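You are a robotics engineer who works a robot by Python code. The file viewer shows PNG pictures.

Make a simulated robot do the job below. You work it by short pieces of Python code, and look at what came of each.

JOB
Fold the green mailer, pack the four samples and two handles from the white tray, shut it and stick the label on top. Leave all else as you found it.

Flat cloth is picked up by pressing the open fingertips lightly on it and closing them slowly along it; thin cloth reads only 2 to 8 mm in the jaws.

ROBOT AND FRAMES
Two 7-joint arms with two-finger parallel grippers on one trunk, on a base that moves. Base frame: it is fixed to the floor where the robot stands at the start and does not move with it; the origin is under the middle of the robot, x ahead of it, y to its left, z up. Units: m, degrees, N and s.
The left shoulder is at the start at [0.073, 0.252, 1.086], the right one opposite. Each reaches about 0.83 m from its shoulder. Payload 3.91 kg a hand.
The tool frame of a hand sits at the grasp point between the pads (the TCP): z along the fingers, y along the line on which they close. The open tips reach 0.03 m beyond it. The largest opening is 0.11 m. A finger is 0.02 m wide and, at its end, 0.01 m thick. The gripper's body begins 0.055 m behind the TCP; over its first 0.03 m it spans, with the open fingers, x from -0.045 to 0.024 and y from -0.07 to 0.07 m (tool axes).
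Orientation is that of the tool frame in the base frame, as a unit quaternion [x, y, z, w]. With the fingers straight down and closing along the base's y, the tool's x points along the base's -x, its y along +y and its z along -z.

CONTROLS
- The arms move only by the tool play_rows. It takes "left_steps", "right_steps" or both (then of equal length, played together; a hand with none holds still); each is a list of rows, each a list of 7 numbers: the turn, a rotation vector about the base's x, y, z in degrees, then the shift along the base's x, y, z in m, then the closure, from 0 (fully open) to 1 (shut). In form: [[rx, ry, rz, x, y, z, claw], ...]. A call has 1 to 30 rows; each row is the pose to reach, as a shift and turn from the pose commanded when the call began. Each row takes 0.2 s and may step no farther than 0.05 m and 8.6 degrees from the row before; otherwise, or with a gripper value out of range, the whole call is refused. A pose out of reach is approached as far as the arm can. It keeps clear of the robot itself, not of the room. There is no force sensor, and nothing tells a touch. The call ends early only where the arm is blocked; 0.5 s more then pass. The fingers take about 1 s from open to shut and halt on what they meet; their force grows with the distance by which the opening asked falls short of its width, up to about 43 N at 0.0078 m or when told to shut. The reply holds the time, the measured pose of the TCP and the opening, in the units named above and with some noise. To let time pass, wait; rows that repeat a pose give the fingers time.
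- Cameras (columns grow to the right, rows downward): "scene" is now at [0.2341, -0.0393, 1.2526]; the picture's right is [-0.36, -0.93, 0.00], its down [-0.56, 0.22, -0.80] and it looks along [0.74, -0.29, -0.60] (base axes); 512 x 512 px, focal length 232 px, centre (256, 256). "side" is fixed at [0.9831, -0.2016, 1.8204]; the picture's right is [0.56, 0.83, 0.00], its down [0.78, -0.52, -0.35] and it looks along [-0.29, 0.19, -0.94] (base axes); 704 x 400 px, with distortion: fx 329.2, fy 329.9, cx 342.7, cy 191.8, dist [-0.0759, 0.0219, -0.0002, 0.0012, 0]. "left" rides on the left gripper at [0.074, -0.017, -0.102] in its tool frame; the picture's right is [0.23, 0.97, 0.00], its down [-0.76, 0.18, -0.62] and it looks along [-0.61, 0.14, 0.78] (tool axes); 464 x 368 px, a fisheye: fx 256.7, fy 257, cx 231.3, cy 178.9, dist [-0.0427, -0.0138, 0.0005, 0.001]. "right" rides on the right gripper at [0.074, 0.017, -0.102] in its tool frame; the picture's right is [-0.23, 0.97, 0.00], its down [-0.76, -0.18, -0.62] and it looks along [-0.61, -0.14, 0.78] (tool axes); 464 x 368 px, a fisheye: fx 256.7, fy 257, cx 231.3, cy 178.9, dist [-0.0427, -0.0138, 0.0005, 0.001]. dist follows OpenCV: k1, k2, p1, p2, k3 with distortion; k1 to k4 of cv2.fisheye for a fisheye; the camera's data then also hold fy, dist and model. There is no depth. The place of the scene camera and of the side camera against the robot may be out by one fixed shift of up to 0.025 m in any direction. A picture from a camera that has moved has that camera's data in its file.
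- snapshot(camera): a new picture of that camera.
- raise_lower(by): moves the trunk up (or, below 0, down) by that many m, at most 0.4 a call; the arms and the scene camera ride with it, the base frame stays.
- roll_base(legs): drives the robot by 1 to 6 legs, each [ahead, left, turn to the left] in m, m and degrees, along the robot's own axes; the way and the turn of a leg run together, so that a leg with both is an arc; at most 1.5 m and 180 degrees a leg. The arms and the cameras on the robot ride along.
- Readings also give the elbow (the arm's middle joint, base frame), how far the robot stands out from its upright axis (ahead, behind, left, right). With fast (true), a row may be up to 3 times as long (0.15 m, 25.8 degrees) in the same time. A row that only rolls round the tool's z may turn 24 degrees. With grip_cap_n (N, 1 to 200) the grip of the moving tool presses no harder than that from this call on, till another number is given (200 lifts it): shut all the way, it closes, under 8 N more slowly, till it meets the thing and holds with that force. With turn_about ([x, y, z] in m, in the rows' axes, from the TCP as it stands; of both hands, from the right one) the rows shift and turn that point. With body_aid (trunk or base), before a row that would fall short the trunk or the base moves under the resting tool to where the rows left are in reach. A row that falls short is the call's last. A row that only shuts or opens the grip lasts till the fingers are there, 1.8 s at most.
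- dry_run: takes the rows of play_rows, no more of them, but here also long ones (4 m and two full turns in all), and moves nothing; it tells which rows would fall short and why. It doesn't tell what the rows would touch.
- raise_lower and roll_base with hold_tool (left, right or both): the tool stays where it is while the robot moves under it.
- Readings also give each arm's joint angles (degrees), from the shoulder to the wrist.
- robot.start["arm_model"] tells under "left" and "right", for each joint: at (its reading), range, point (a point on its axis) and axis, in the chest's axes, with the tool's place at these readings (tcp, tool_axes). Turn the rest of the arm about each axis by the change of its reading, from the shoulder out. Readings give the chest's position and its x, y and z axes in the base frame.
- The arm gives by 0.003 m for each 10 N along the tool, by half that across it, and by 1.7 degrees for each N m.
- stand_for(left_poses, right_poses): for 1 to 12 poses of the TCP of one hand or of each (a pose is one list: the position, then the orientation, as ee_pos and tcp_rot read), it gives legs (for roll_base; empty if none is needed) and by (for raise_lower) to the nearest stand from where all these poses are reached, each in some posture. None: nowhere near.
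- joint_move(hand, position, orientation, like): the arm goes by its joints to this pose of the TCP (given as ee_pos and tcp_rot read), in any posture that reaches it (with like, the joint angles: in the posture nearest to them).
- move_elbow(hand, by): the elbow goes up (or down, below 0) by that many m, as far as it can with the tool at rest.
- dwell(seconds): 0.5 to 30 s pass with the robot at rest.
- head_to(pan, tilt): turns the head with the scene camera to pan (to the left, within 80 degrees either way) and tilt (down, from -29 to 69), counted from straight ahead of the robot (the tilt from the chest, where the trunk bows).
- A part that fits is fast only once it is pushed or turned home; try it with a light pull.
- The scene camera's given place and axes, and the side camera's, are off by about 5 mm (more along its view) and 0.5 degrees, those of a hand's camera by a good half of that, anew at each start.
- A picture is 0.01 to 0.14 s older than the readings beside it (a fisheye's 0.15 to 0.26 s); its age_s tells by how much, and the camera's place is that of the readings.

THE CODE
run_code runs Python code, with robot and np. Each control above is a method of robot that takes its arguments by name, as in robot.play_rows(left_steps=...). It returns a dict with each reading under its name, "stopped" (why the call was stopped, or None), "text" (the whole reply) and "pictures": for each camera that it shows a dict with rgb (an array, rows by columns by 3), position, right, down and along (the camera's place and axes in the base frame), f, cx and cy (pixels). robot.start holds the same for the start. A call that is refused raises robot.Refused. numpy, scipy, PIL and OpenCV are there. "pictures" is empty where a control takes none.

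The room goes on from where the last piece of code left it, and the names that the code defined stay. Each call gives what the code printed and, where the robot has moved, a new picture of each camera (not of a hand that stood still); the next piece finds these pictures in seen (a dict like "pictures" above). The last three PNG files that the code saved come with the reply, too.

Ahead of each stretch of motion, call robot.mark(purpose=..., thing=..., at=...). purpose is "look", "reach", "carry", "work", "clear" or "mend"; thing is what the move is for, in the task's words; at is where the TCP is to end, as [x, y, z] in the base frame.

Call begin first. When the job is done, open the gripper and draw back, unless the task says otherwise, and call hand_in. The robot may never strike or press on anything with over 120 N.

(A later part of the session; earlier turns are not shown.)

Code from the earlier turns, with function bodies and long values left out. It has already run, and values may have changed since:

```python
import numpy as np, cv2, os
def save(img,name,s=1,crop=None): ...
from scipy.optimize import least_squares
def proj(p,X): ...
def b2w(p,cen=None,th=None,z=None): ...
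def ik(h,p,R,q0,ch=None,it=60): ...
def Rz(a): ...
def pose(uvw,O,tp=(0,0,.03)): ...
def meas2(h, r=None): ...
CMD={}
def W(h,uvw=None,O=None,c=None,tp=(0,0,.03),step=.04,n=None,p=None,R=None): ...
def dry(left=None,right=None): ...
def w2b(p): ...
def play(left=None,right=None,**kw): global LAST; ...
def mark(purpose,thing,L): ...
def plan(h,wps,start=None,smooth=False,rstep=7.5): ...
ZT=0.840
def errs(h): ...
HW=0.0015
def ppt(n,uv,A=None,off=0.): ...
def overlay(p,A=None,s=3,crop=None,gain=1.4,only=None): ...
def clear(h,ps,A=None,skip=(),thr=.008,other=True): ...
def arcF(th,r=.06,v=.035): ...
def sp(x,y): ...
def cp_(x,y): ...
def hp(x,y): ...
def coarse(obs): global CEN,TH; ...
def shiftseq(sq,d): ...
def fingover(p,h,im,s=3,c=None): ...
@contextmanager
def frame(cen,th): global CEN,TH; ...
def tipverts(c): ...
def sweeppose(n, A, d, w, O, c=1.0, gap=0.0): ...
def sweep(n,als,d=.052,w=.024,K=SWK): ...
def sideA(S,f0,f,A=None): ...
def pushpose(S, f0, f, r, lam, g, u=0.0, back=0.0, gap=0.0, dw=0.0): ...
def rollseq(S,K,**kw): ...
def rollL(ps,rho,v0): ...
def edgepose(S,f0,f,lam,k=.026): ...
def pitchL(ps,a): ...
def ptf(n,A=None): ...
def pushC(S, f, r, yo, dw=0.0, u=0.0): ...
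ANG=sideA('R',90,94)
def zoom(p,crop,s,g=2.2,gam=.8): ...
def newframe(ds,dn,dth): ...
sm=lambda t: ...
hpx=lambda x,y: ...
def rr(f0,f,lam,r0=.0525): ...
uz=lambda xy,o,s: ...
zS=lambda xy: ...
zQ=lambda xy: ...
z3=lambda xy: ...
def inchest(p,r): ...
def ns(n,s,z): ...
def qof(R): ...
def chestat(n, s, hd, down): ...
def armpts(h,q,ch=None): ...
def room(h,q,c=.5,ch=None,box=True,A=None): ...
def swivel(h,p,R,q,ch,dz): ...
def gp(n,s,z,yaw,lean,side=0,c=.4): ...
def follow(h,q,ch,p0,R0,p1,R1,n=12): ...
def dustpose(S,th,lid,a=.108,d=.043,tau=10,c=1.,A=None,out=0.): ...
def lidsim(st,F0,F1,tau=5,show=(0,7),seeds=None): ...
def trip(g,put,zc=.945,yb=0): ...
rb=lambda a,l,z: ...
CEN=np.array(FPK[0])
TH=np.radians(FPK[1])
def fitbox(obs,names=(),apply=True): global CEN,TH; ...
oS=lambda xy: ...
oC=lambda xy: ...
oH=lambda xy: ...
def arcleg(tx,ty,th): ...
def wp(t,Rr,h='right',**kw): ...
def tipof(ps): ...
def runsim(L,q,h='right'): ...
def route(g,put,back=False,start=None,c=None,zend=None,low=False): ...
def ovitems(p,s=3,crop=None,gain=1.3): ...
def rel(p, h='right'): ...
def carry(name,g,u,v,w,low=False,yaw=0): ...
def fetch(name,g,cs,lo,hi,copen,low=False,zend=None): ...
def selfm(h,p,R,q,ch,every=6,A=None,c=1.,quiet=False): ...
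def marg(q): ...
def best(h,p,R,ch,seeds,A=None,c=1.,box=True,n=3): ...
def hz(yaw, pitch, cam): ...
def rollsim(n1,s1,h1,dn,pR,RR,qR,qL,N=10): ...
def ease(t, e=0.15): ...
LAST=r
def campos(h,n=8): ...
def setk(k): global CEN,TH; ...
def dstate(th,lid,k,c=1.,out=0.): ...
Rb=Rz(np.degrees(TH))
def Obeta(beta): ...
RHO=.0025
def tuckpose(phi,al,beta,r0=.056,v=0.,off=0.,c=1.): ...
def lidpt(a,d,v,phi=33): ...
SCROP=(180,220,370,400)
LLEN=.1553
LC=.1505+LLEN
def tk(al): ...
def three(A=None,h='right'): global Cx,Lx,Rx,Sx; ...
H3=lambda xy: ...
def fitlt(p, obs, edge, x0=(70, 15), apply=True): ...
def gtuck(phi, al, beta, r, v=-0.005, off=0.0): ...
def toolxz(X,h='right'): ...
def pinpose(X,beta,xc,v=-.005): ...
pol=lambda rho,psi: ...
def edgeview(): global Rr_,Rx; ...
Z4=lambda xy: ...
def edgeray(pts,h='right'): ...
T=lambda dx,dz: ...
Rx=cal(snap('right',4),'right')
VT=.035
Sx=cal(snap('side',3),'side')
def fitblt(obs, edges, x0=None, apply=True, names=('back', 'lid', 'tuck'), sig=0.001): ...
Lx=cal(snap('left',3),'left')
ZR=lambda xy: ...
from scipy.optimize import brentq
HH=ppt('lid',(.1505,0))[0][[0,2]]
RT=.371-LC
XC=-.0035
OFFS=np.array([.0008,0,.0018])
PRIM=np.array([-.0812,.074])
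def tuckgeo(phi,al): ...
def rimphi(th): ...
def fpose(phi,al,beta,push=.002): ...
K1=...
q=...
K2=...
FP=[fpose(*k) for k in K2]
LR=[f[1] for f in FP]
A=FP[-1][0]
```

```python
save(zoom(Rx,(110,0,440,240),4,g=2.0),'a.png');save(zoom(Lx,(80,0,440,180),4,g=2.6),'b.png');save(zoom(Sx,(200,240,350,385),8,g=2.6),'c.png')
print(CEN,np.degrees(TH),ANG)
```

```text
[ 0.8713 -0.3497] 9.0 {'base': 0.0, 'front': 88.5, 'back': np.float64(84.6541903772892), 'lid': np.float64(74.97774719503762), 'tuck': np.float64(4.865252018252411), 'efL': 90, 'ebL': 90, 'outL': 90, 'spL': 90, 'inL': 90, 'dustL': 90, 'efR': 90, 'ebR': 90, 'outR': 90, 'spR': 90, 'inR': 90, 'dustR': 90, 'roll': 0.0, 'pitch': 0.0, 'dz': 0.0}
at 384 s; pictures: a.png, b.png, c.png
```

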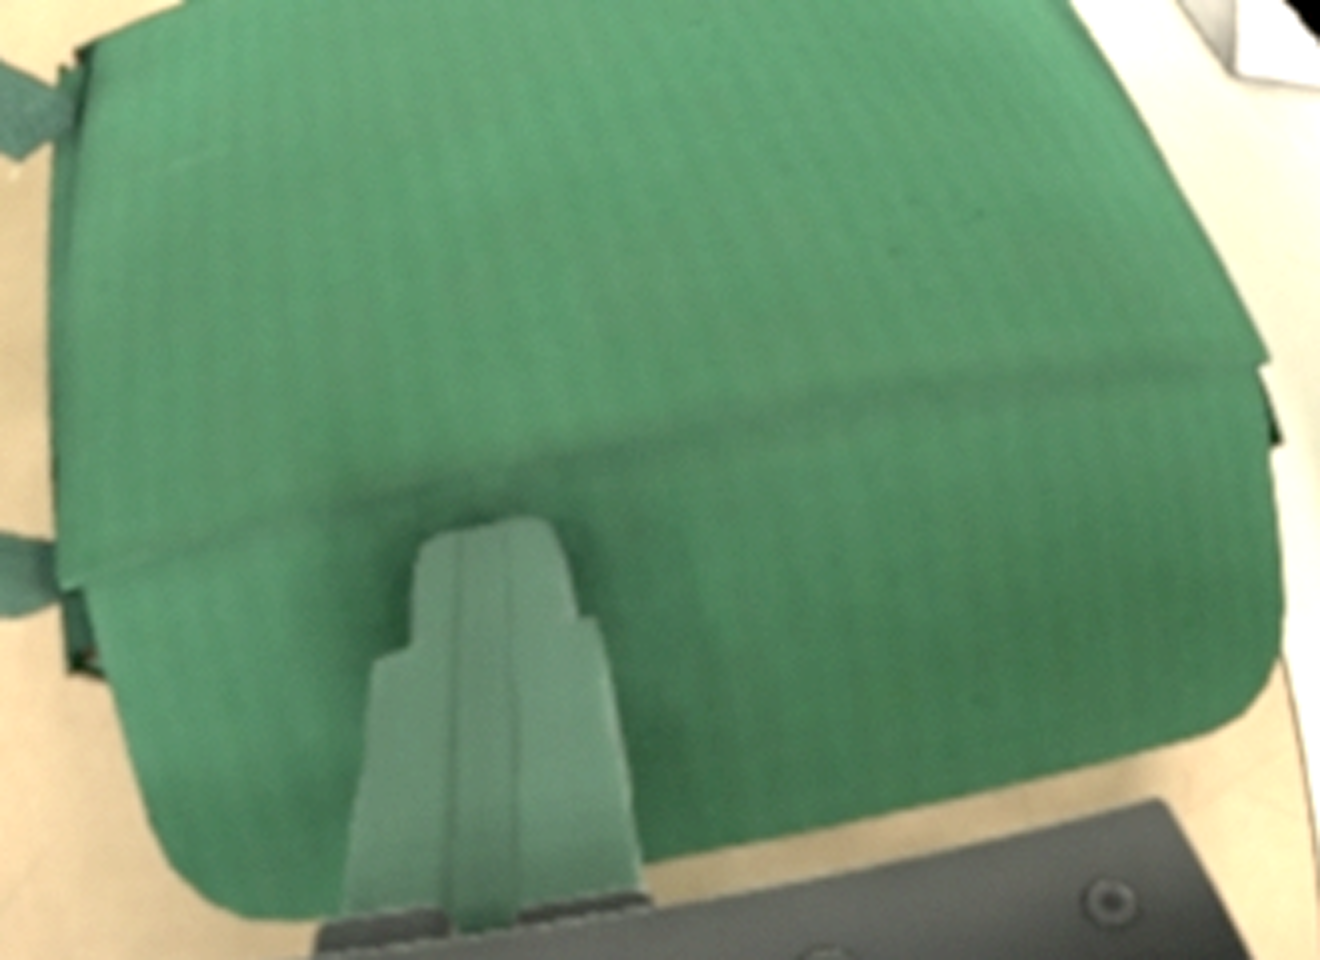

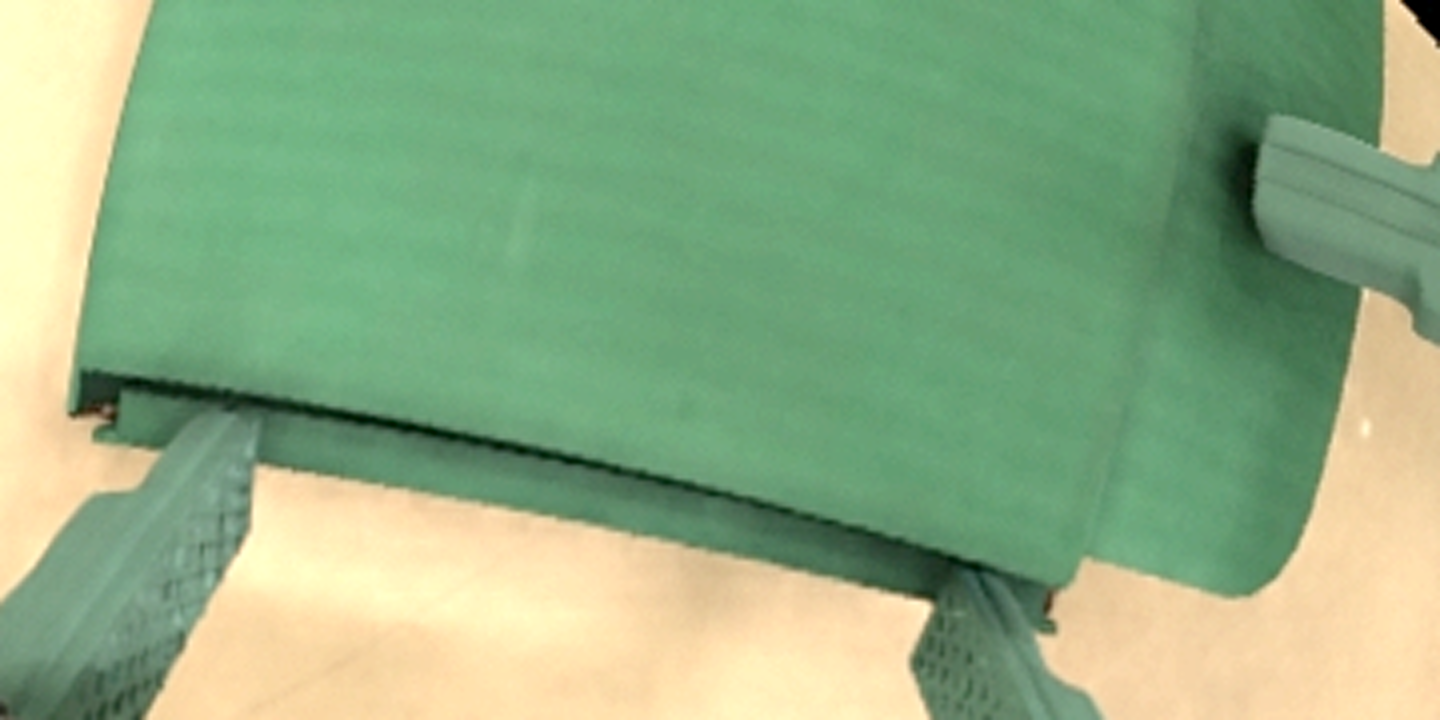

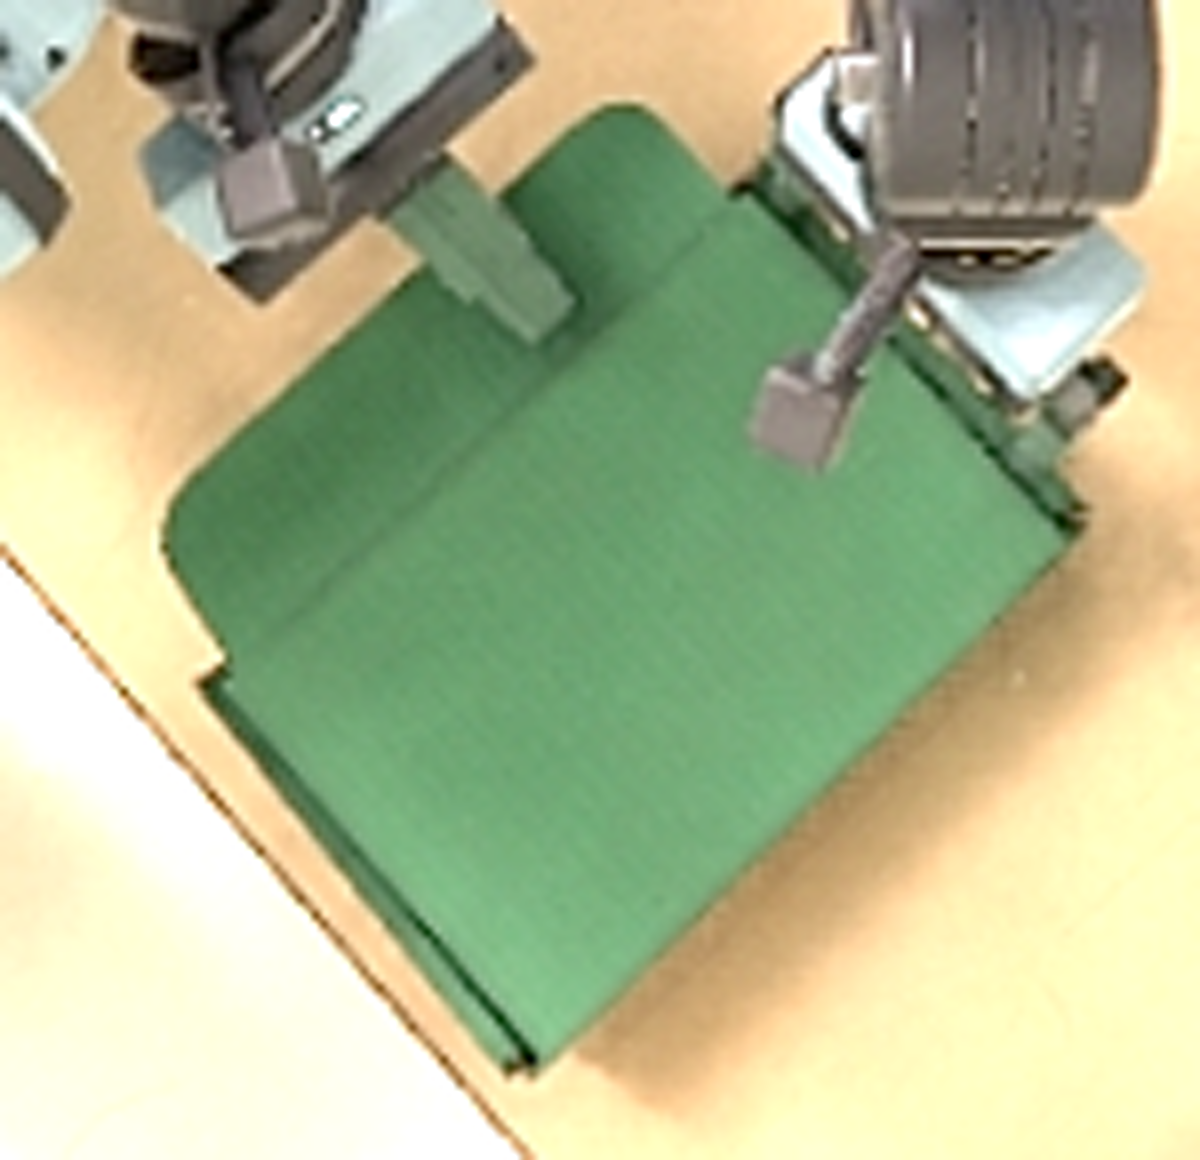

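```python
def fitall(obs,edges,x0=None,apply=True,names=('back','lid','tuck')):
    global CEN,TH
    cams=[];[cams.append(o[0]) for o in obs+edges if not any(o[0] is c for c in cams)];ci=lambda p:[i for i,c in enumerate(cams) if c is p][0];nn_=len(names)
    def f(x):
        A=dict(ANG);A.update(zip(names,x[3:3+nn_]));D=x[3+nn_:].reshape(-1,3);Wd=lambda p,X:proj(p,b2w(X,cen=x[:2],th=x[2])+D[ci(p)])
        r=[Wd(p,ppt(n,uv,A,off=-.00125))[0]-px for p,n,uv,px in obs]
        for p,n,u0,px in edges:
            E=Wd(p,ppt(n,[(u0,v) for v in np.linspace(-.125,.125,250)],A,off=-.00125))
            i=min(np.argmin(np.linalg.norm(E-px,axis=1)),248);t=E[i+1]-E[i];t/=np.linalg.norm(t);r.append([(px-E[i])@[-t[1],t[0]]])
        return np.r_[np.concatenate(r),D.ravel()/.0012]
    s=least_squares(f,np.r_[CEN,TH,[ANG[n] for n in names] if x0 is None else x0,np.zeros(3*len(cams))],x_scale=np.r_[.001,.001,.01,np.ones(nn_),np.full(3*len(cams),.001)])
    A=dict(ANG);A.update(zip(names,s.x[3:3+nn_]))
    print('shift',(w2b(np.r_[s.x[:2],ZT])[:2]*1e3).round(1),'deg %.2f'%np.degrees(s.x[2]-TH),{n:round(float(A[n]),1) for n in names},'phi %.1f'%(180-A['back']-A['lid']),(s.x[3+nn_:]*1e3).round(1),s.fun[:-3*len(cams)].round(1))
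    if apply: ANG.update(A);CEN=s.x[:2].copy();TH=s.x[2]
ZR=lambda xy:uz(xy,(110,0),4);ZL=lambda xy:uz(xy,(80,0),4);ZS=lambda xy:uz(xy,(200,240),8)
obs=[(Rx,'lid',(LC,.113),ZR((57,590))),(Rx,'lid',(LC,-.113),ZR((1270,358))),(Rx,'back',(.1505,.1195),ZR((76,52))),(Rx,'outL',(-.0795,.196),ZR((68,672))),(Rx,'outR',(-.0795,-.196),ZR((1282,443))),(Rx,'outL',(.0795,.196),ZR((57,68))),
     (Lx,'back',(.1505,.1195),ZL((68,414))),(Lx,'lid',(LC,.113),ZL((1072,586))),(Lx,'outL',(.0795,.196),ZL((92,440))),(Lx,'outL',(-.0795,.196),ZL((1056,633))),
     (Sx,'outR',(-.0795,-.196),ZS((197,682))),(Sx,'outR',(.0795,-.196),ZS((508,1074))),(Sx,'outL',(.0795,.196),ZS((1086,518))),(Sx,'back',(.1505,-.1195),ZS((531,1076)))]
edges=[(Rx,'tuck',.371,ZR(p)) for p in[(320,917),(660,860),(900,806),(1180,742)]]+[(Sx,'tuck',.371,ZS(p)) for p in[(220,452),(400,277),(540,153)]]+[(Lx,'tuck',.371,ZL(p)) for p in[(1384,40),(1340,400)]]
fitall(obs,edges,x0=(84.7,90,30))
Rb=Rz(np.degrees(TH));HH=ppt('lid',(.1505,0))[0][[0,2]]
for sgn in(1,-1):
    X=w2b(meas2('right')[0].mean(0)+CMD['right'][1]@[sgn*.01,0,.03]);R,t=ptf('tuck');print(sgn,X.round(4),(R.T@(X-t)-[LC,0,HW]).round(4))
print(HH,ppt('tuck',[(LC,0),(.371,0)]));print(w2b(tipof([meas2('left')[0].mean(0),CMD['left'][1]])))
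save(overlay(Rx,None),'a.png');save(overlay(Lx,None),'b.png');save(overlay(Sx,None,s=6,crop=SCROP),'c.png')
```

```text
shift [6.2 0.4] deg 0.94 {'back': 84.3, 'lid': 88.9, 'tuck': 23.7} phi 6.8 [-0.4  0.4 -1.4  0.1 -0.7  1.3  0.3  0.3 -0.2] [ 0.  -0.3  0.5  0.9 -0.1 -1.  -0.4  0.2 -0.2 -1.1  0.1  0.  -0.4 -0.9 -0.   0.8  1.1  0.6 -0.8 -0.4 -0.6  0.2 -0.   0.4 -0.5 -1.9  0.3  0.9  0.2 -0.1  0.8
 -0.6  0.4 -0.5 -0.1 -0.2 -0. ]
1 [-0.0784  0.0379  0.1011] [ 0.0063  0.0379 -0.0115]
-1 [-0.0931  0.0381  0.0874] [ 0.0243  0.0381 -0.0027]
[0.0852 0.0736] [[-0.0691  0.      0.0919]
 [-0.1314  0.      0.0729]]
[-0.0015  0.1253  0.0748]
at 384 s; pictures: a.png, b.png, c.png
```

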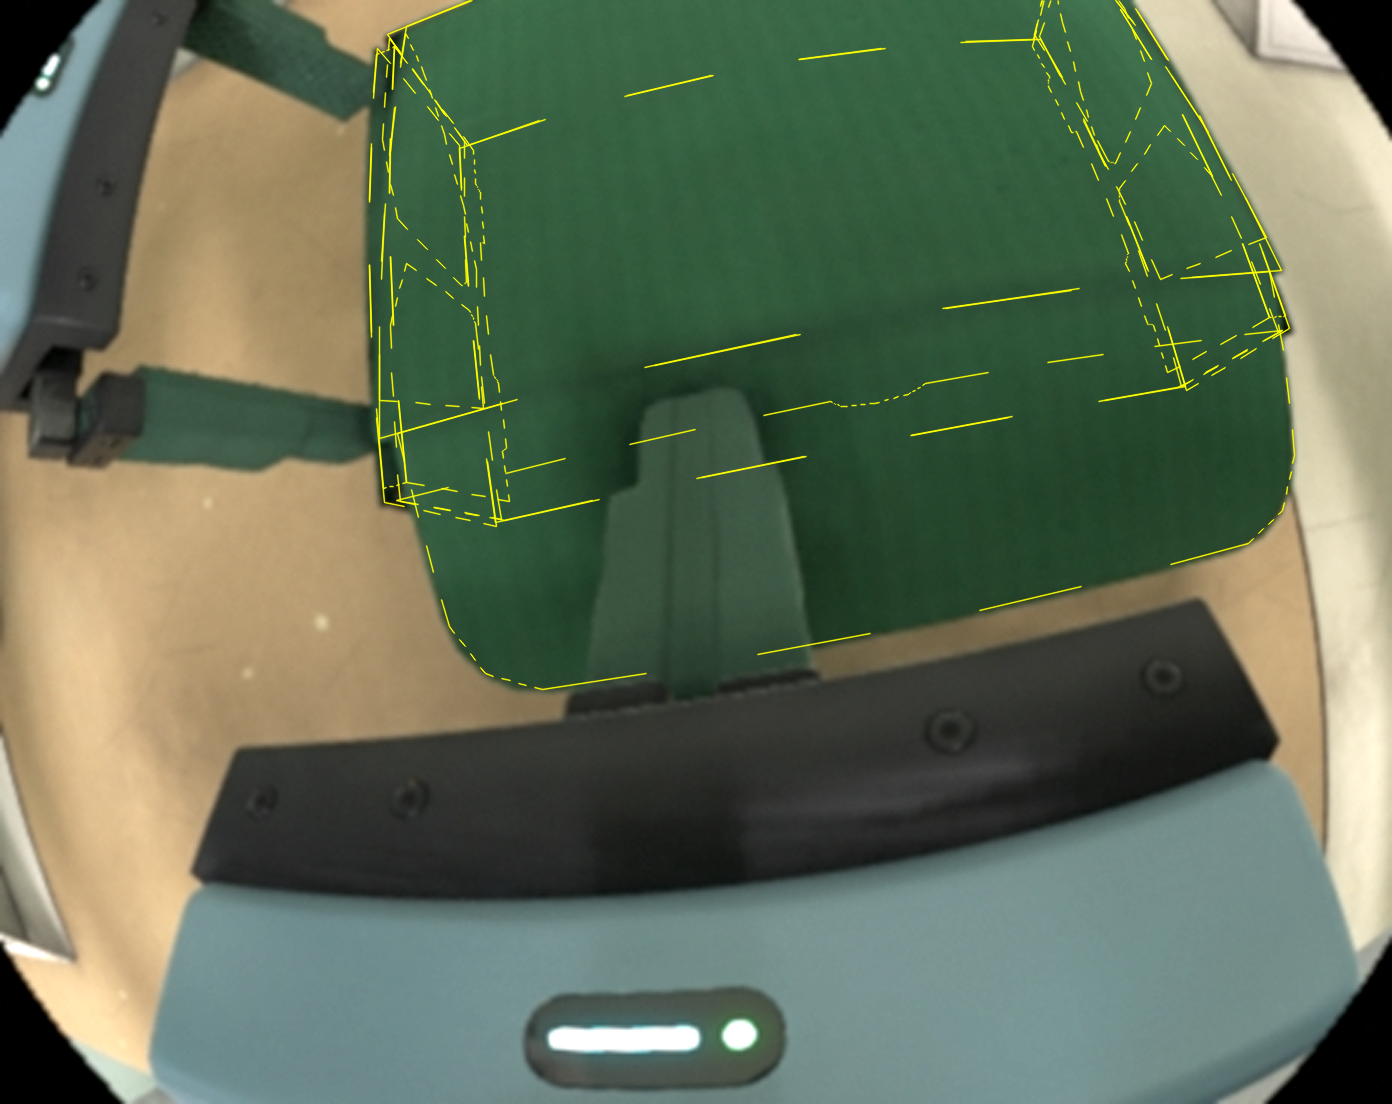

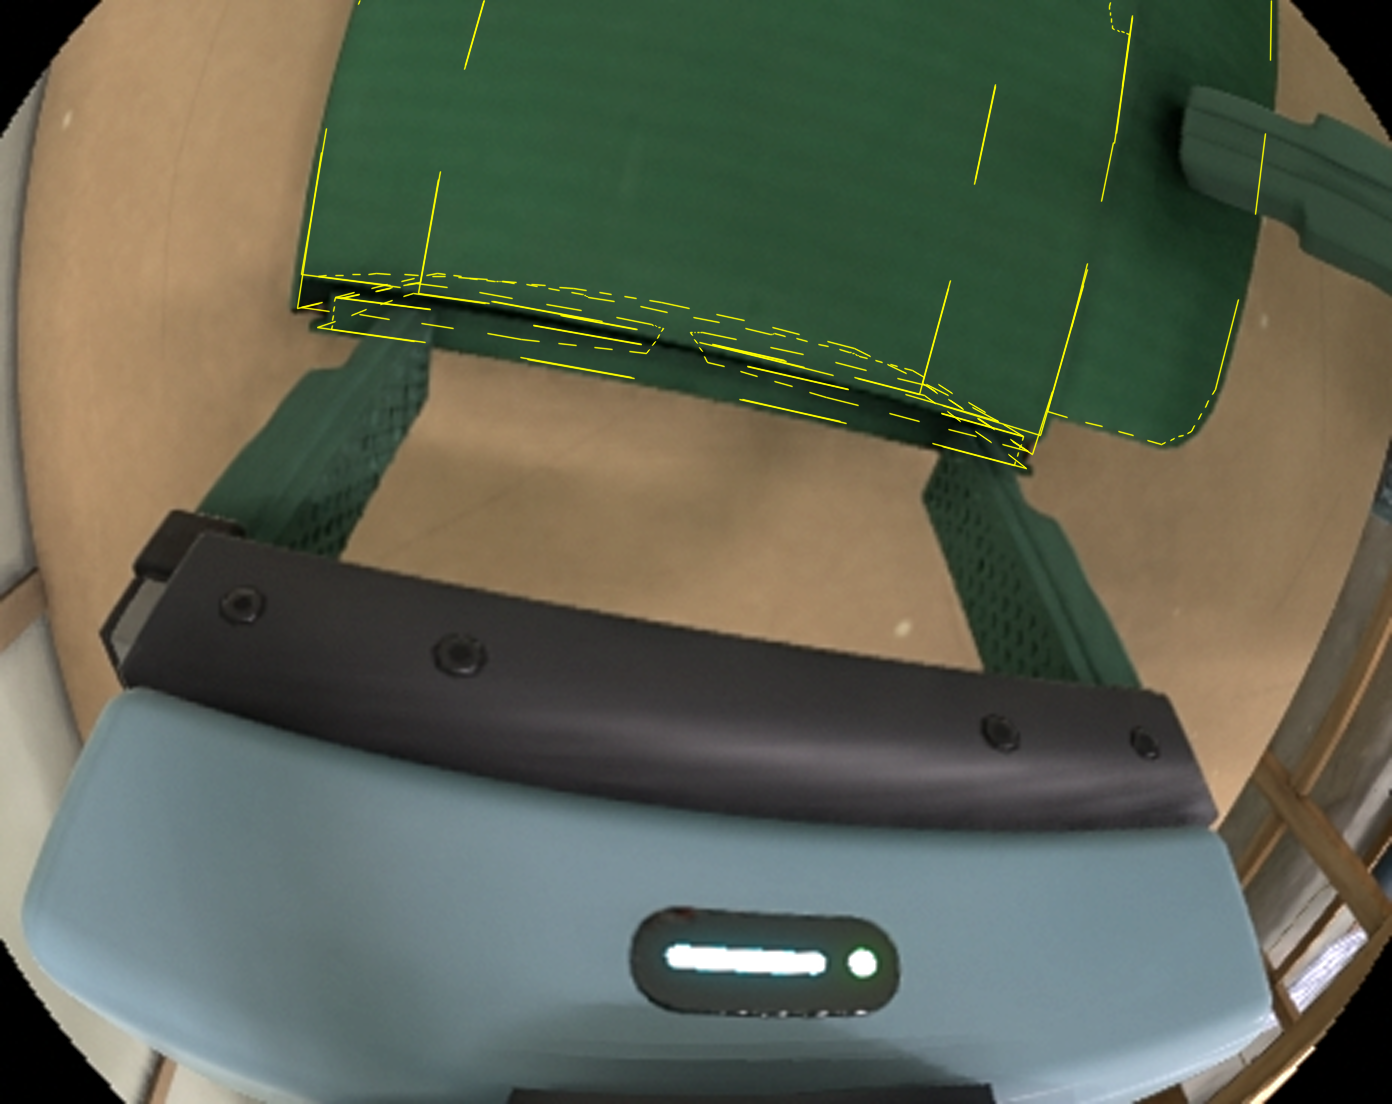

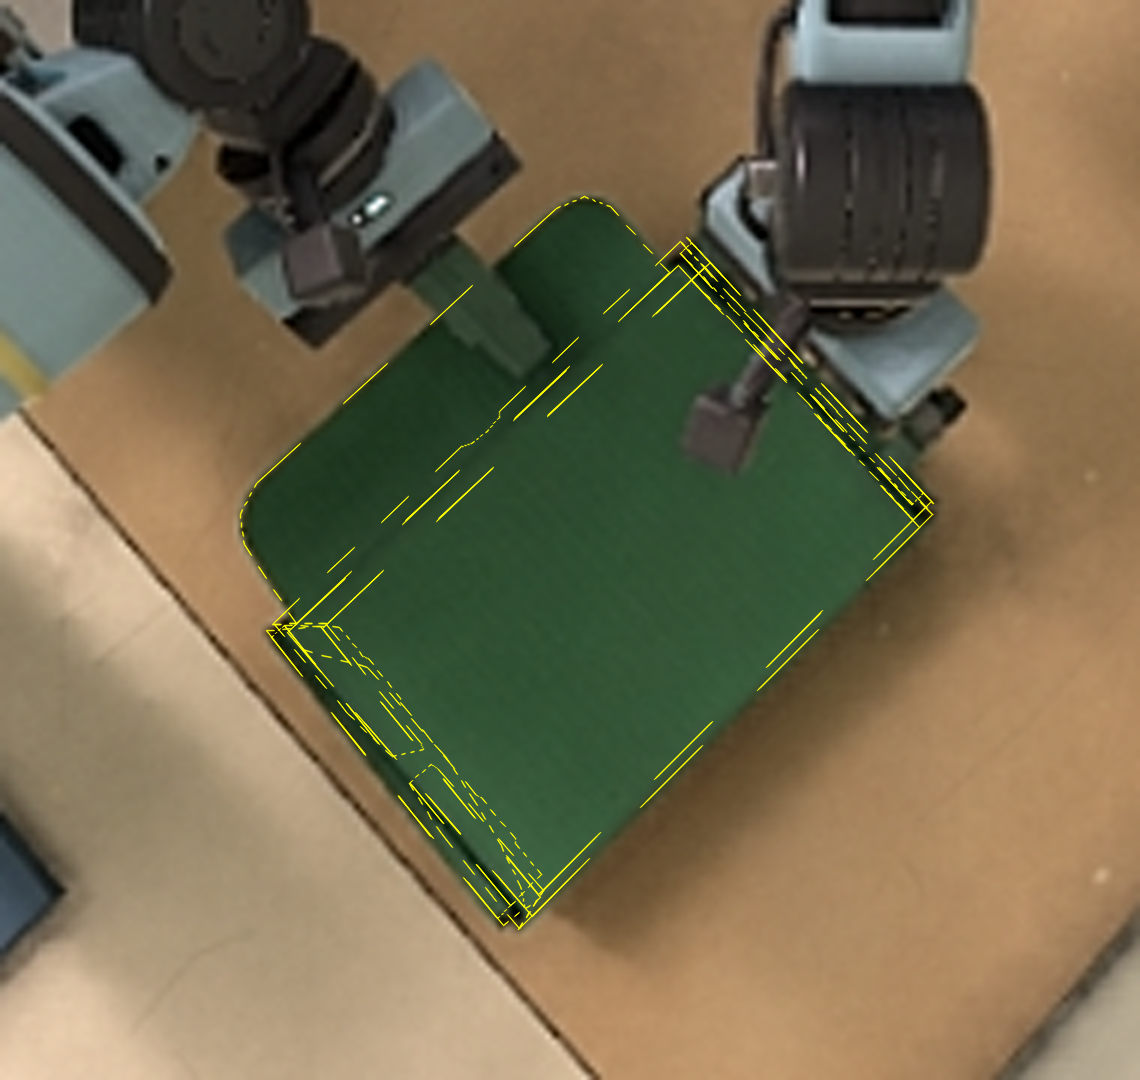

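```python
VT=.038
LR=plan('right',[W('right',(-.112,VT,.106),Obeta(144),n=2),W('right',(-.14,VT,.103),Obeta(156),n=2),W('right',(-.1425,VT,.094),Obeta(161),n=1)],smooth=1)
q=np.array(LAST['right_joint angles'])
for x in LR:
    q,e=ik('right',x[0],x[1],q);print(w2b(tipof(x)).round(4),q.round(0),'%.3f'%e,{k:v for k,v in room('right',q,x[2]).items() if v<.1},clear('right',x,thr=.012))
for u in(-.11,-.075):
    p,R=pose((u,VT,.09),Obeta(165));q,e=ik('right',p,R,q);print(q.round(0),e,room('right',q,1.))
r=dry(right=LR);assert 'every row' in r['text']
mark('mend','tuck flap of the mailer',LR);play(right=LR);errs('right');errs('left')
three();save(overlay(Lx,None),'c.png')
```

```text
[-0.0996  0.037   0.1007] [ 126.   -3. -107.  108. -131.   90.  117.] 0.000 {'torso': 0.064} {'tip+1/tuck': 11, 'tip-1/tuck': 11}
[-0.1123  0.0378  0.1042] [ 126.   -6. -109.  111. -136.   95.  122.] 0.000 {'torso': 0.059} {}
[-0.1259  0.038   0.1044] [ 126.   -9. -112.  114. -140.  100.  128.] 0.000 {'torso': 0.053} {}
[-0.137   0.038   0.1012] [ 126.  -12. -116.  115. -144.  105.  132.] 0.000 {'torso': 0.048} {}
[-0.1425  0.038   0.094 ] [ 124.  -15. -120.  114. -148.  109.  136.] 0.000 {'torso': 0.045} {}
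[ 124.  -15. -124.  110. -152.  106.  136.] 1.9772131408879875e-05 {'sheet': 0.41, 'wall': 0.377, 'disp': 0.385, 'torso': 0.046, 'lid': 0.139}
[ 125.  -13. -125.  105. -153.  100.  134.] 2.114617869069349e-05 {'sheet': 0.411, 'wall': 0.342, 'disp': 0.367, 'torso': 0.048, 'lid': 0.12}
dry 5 rows: every row is in reach
t 385.9 stopped None {"right joints allow a turn about the tool's z of": [50.0, 0.0]}
left tip(box) [-0.0012  0.1252  0.0738] err mm [2.8 0.6 3.9] deg [-0.6 -0.1  0.6] grip 0.1072 q [ 128   35 -111   83  -66   66  -49] elbow [ 0.58 -0.02  1.19]
right tip(box) [-0.1426  0.0364  0.0916] err mm [-0.1 -1.6 -2.5] deg [ 0.2 -0.1 -0. ] grip 0.0002 q [ 124  -15 -120  115 -148  110  135] elbow [ 0.7  -0.57  1.17]
right err mm [[-0.1, -1.6, -2.5], [-0.0, -0.2, -3.1], [0.5, -0.6, -1.3]] [ 0.1 -0.8 -2.3] deg [[0.2, -0.1, -0.0], [0.3, -0.0, 0.2], [0.3, -0.2, 0.1]]
left err mm [[2.8, 0.6, 3.9], [2.2, 0.1, 5.9], [2.6, 1.0, 5.4]] [2.5 0.6 5.1] deg [[-0.6, -0.1, 0.6], [-0.5, -0.0, 0.5], [-0.6, -0.1, 0.6]]
at 386 s; pictures: scene, right, side, a.png, b.png, c.png
```

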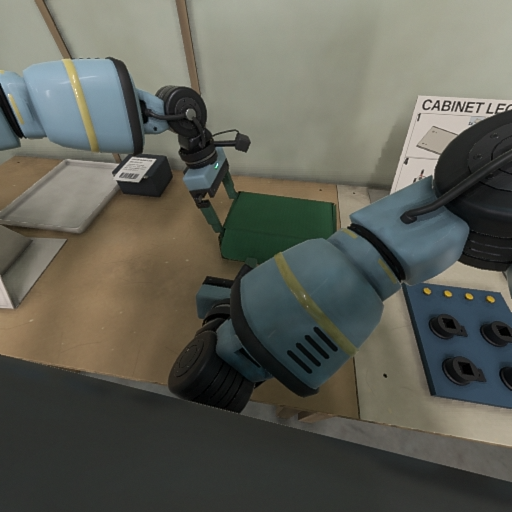

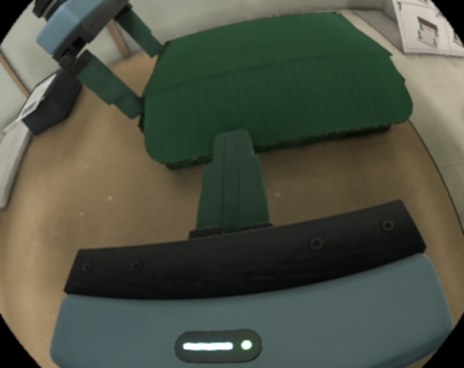

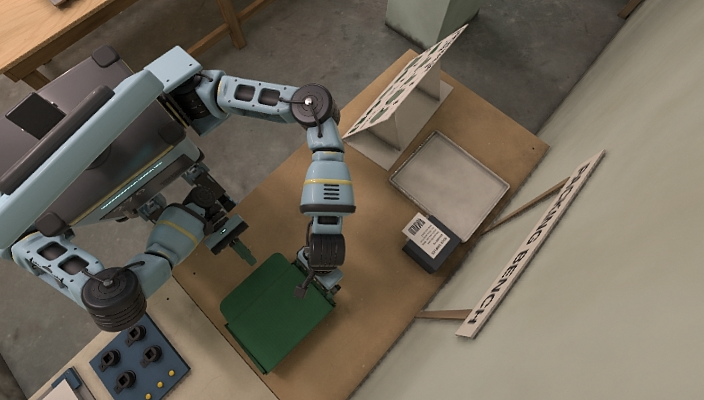

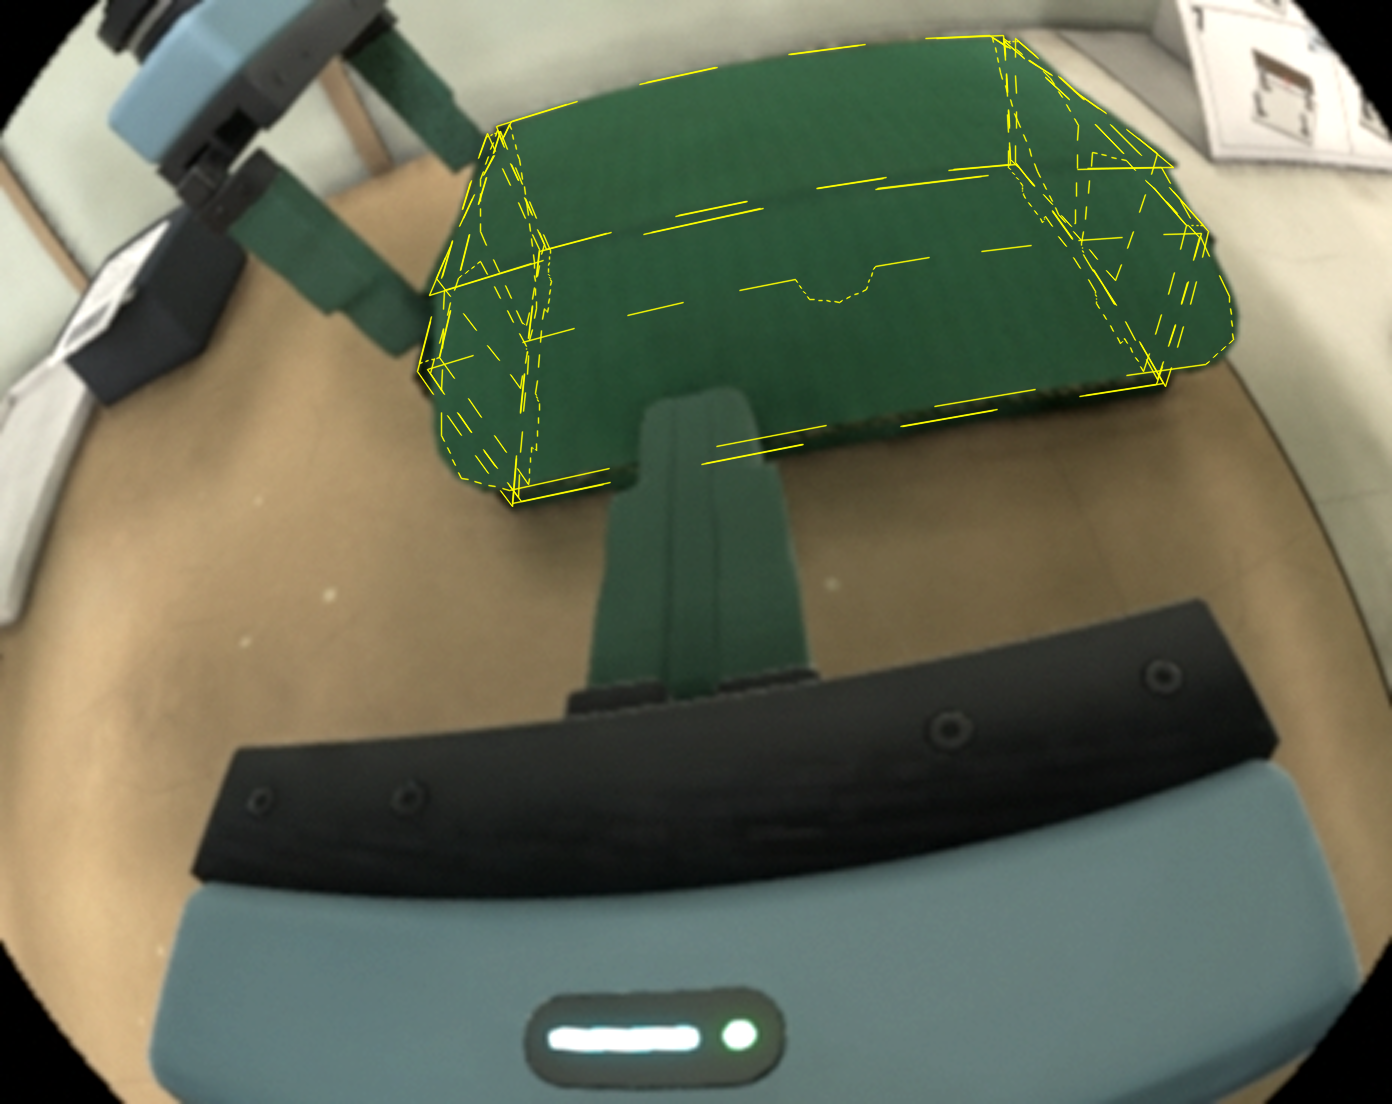

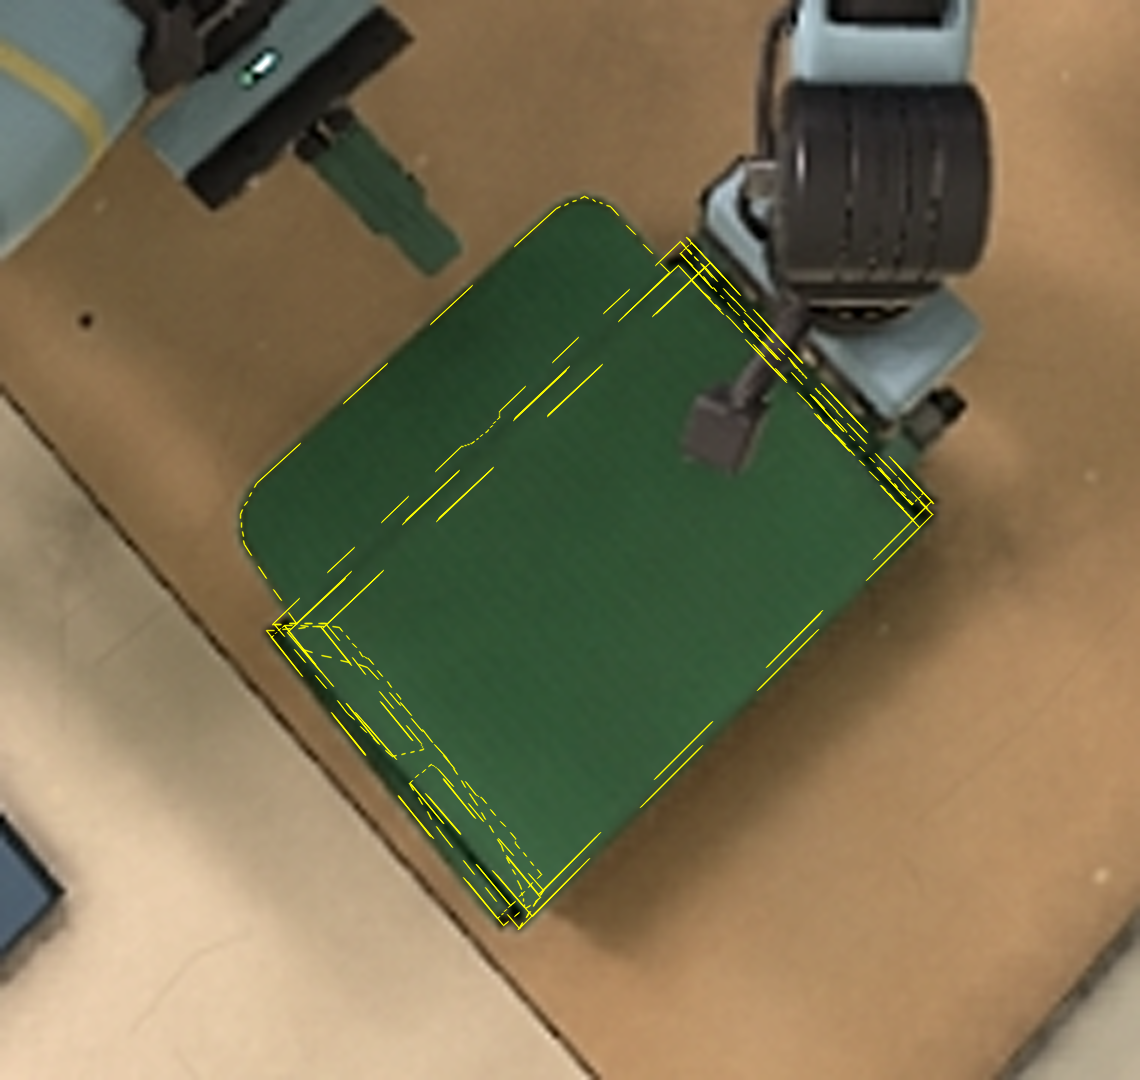

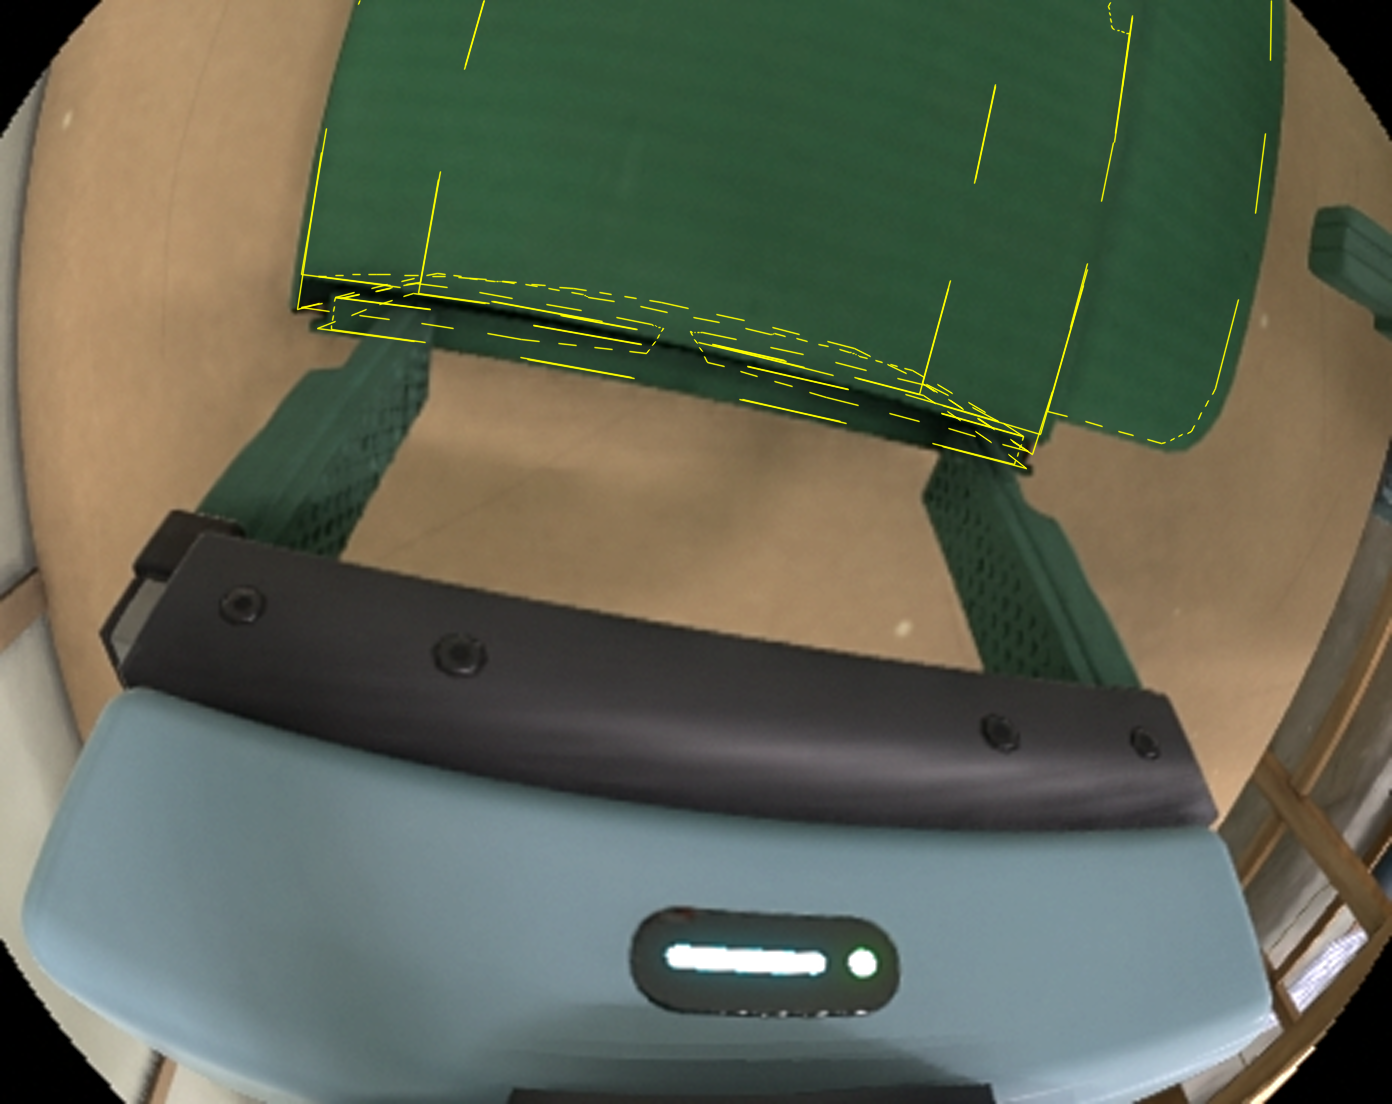

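```python
obs=[(Rx,'lid',(LC,.113),H3((428,286))),(Rx,'lid',(LC,-.113),H3((1176,163))),(Rx,'back',(.1505,.1195),H3((497,127))),(Rx,'back',(.1505,-.1195),H3((1005,37))),(Rx,'outL',(-.0795,.196),H3((417,374))),(Rx,'outR',(-.0795,-.196),H3((1215,238))),
     (Lx,'back',(.1505,.1195),ZL((68,414))),(Lx,'lid',(LC,.113),H3((1046,442))),(Lx,'outL',(.0795,.196),ZL((92,440))),(Lx,'outL',(-.0795,.196),ZL((1056,633))),
     (Sx,'outR',(-.0795,-.196),ZS((197,682))),(Sx,'outR',(.0795,-.196),ZS((508,1074))),(Sx,'outL',(.0795,.196),ZS((1086,518))),(Sx,'back',(.1505,-.1195),ZS((531,1076)))]
edges=[(Rx,'tuck',.371,H3(p)) for p in[(540,481),(630,462),(780,431),(1100,377)]]+[(Lx,'tuck',.371,H3(p)) for p in[(1285,40),(1245,330)]]
fitall(obs,edges,apply=True)
Rb=Rz(np.degrees(TH));HH=ppt('lid',(.1505,0))[0][[0,2]];E=ppt('tuck',(.371,VT),off=-.00125)[0];print(HH,E,toolxz(E))
OFFS=np.array([0,0,.0022]);XC=-.004;VT=.034
def phi_for(al,w): return brentq(lambda f:(lambda C,e2,n2:(C+RT*e2+.00125*n2)[1])(*tuckgeo(f,al))-w,0,45)
K3=[(phi_for(al,w),al,b,pu) for al,w,b,pu in[(24,E[2],161,-.006),(24,E[2],161,0),(33,E[2],161.5,.0025),(43,E[2]+.001,162,.0035),(52,E[2]+.003,162.5,.004),(61,E[2]+.005,163,.004),(70,.085,163.5,.004),(78,.0865,164,.004)]]
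q=np.array(LAST['right_joint angles'])
for k in K3:
    A,x,g=fpose(*k);q,e=ik('right',x[0],x[1],q)
    print(np.round(k[:3],1),w2b(tipof(x)).round(4),q.round(0),'%.3f'%e,{k:v for k,v in room('right',q,1.).items() if v<.05},clear('right',g,A,skip=('tuck',),thr=.012))
r=dry(right=[fpose(*k)[1] for k in K3]);save(overlay(Rx,None),'a.png')
```

```text
shift [-0.1 -0.6] deg -0.12 {'back': 84.3, 'lid': 88.3, 'tuck': 23.7} phi 7.4 [-0.2 -0.4 -1.6 -0.1 -0.1  1.4  0.4  0.6 -0.3] [-1.   2.   1.4  0.2  0.5  0.2  0.3  0.1 -0.1 -0.3 -0.5 -1.3 -0.5 -1.1  0.3  0.9  1.1  0.4 -0.7 -0.2 -0.7  0.2 -0.2  0.4 -0.5 -1.7  0.1  1.  -0.5 -0.5 -0.1
 -0.2 -0.6 -0.3]
[0.0852 0.0736] [-0.1318  0.038   0.0765] [-0.0131  0.0003  0.0458]
[  7.5  24.  161. ] [-0.136   0.034   0.0844] [ 124.  -14. -121.  114. -149.  108.  136.] 0.000 {'torso': 0.048} {}
[  7.5  24.  161. ] [-0.1304  0.034   0.0824] [ 124.  -14. -121.  113. -149.  107.  135.] 0.000 {'torso': 0.048} {}
[ 10.   33.  161.5] [-0.1246  0.034   0.0817] [ 124.  -14. -122.  113. -150.  107.  135.] 0.000 {'torso': 0.048} {}
[ 13.1  43.  162. ] [-0.1187  0.034   0.0824] [ 124.  -14. -122.  112. -151.  106.  135.] 0.000 {'torso': 0.048} {}
[ 16.1  52.  162.5] [-0.1126  0.034   0.0843] [ 124.  -13. -122.  111. -151.  105.  135.] 0.000 {'torso': 0.049} {}
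[ 19.  61. 163.] [-0.106   0.034   0.0863] [ 125.  -13. -123.  111. -151.  105.  134.] 0.000 {'torso': 0.049} {}
[ 22.2  70.  163.5] [-0.0983  0.034   0.0899] [ 125.  -13. -123.  110. -152.  104.  134.] 0.000 {'torso': 0.049} {}
[ 24.5  78.  164. ] [-0.091   0.034   0.0914] [ 125.  -12. -123.  109. -152.  103.  134.] 0.000 {'torso': 0.049} {}
dry 8 rows: every row is in reach
at 386 s; pictures: scene, side, a.png
```

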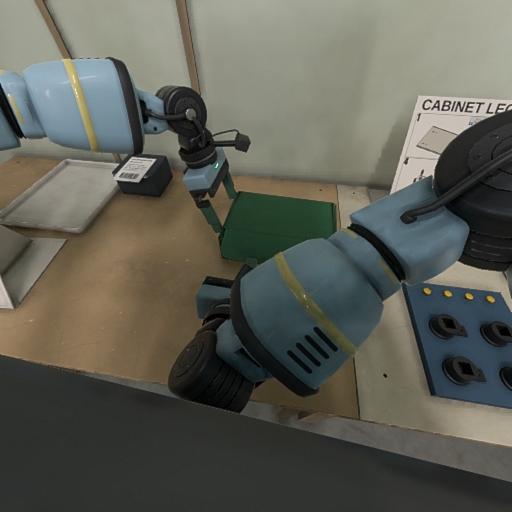

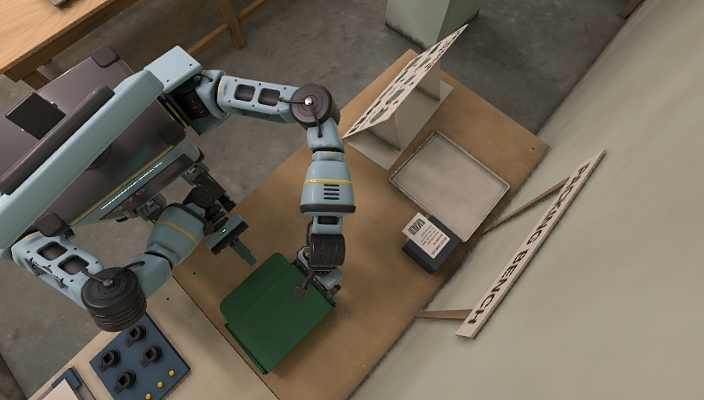

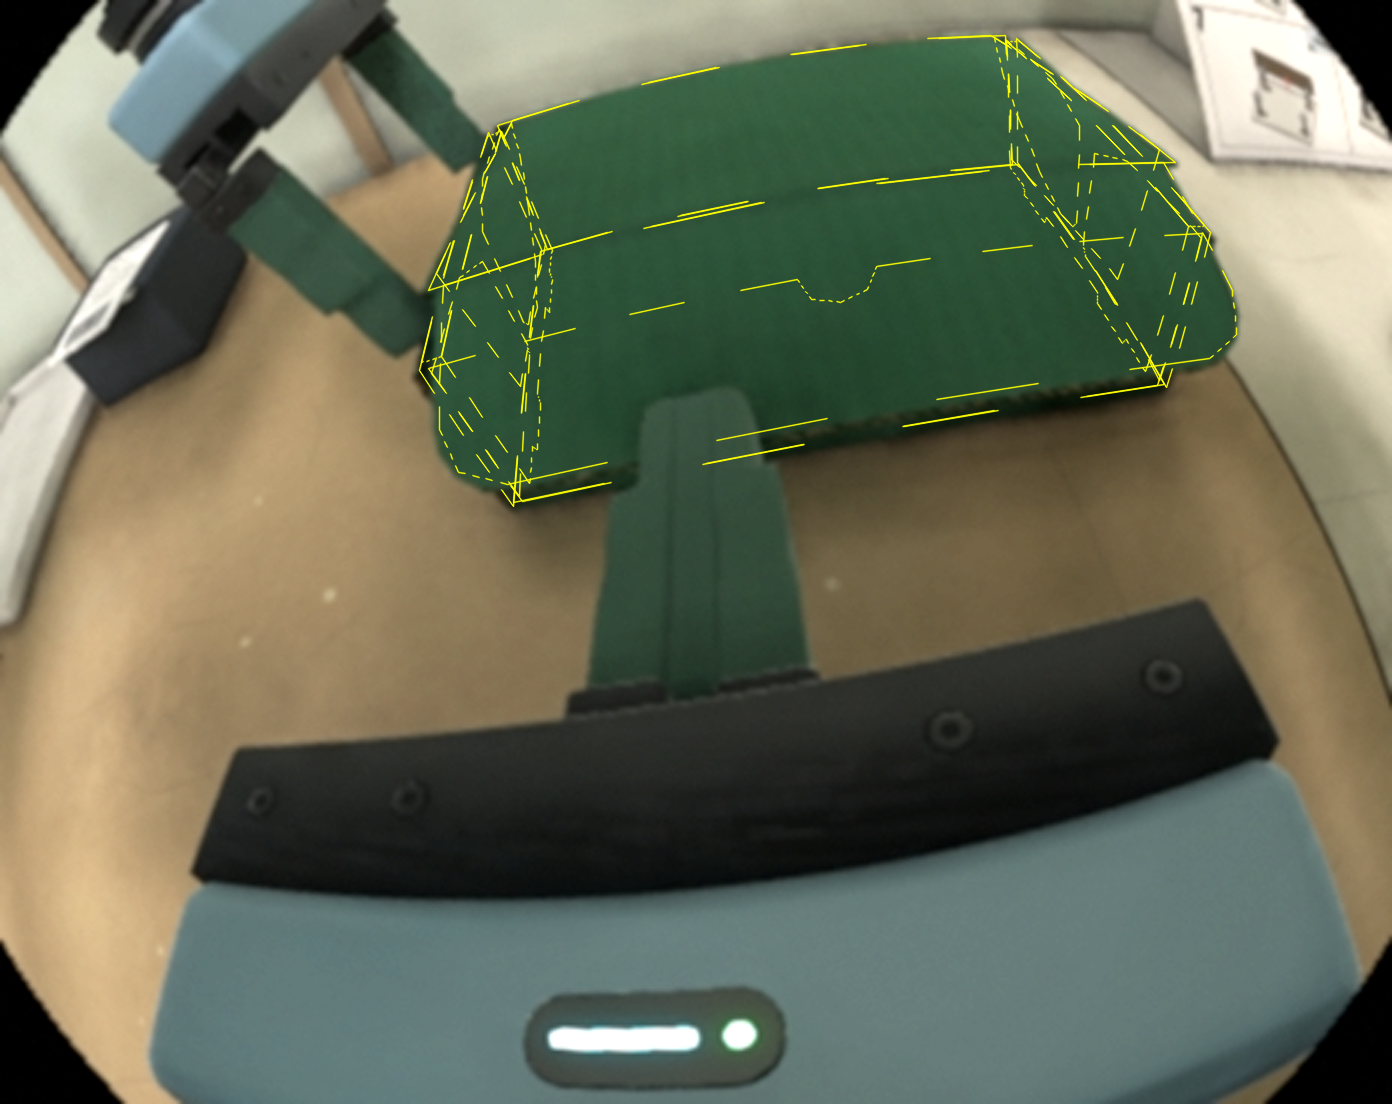

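```python
FP=[fpose(*k) for k in K3[:5]];LR=[f[1] for f in FP]
pl=[CMD['left'][0]+Rb@[0,-.0002,-.0015],CMD['left'][1],CMD['left'][2]]
mark('work','tuck flap of the mailer',LR);play([pl]*5,LR);errs('right');errs('left')
A=FP[-1][0];three(A);save(overlay(Lx,A),'c.png')
```

```text
t 387.2 stopped None {"left joints allow a turn about the tool's z of": [120.0, -240.0], "right joints allow a turn about the tool's z of": [50.0, 0.0]}
left tip(box) [-0.0013  0.1256  0.0738] err mm [2.9 0.6 5.4] deg [-0.6 -0.1  0.6] grip 0.1072 q [ 128   35 -111   82  -66   66  -49] elbow [ 0.58 -0.02  1.19]
right tip(box) [-0.1161  0.0344  0.0832] err mm [-3.5  0.3 -1.1] deg [-0.  -0.   0.1] grip 0.0002 q [ 124  -14 -122  111 -151  106  135] elbow [ 0.71 -0.57  1.16]
right err mm [[-3.5, 0.3, -1.1], [-3.1, 0.2, -3.0], [-3.0, -0.6, -1.7]] [-3.2 -0.  -1.9] deg [[-0.0, -0.0, 0.1], [-0.0, 0.1, -0.0], [-0.0, -0.0, -0.1]]
left err mm [[2.9, 0.6, 5.4], [2.1, -0.0, 7.4], [2.2, 0.3, 5.7]] [2.4 0.3 6.2] deg [[-0.6, -0.1, 0.6], [-0.5, -0.0, 0.5], [-0.6, -0.0, 0.5]]
at 387 s; pictures: scene, right, side, a.png, b.png, c.png
```

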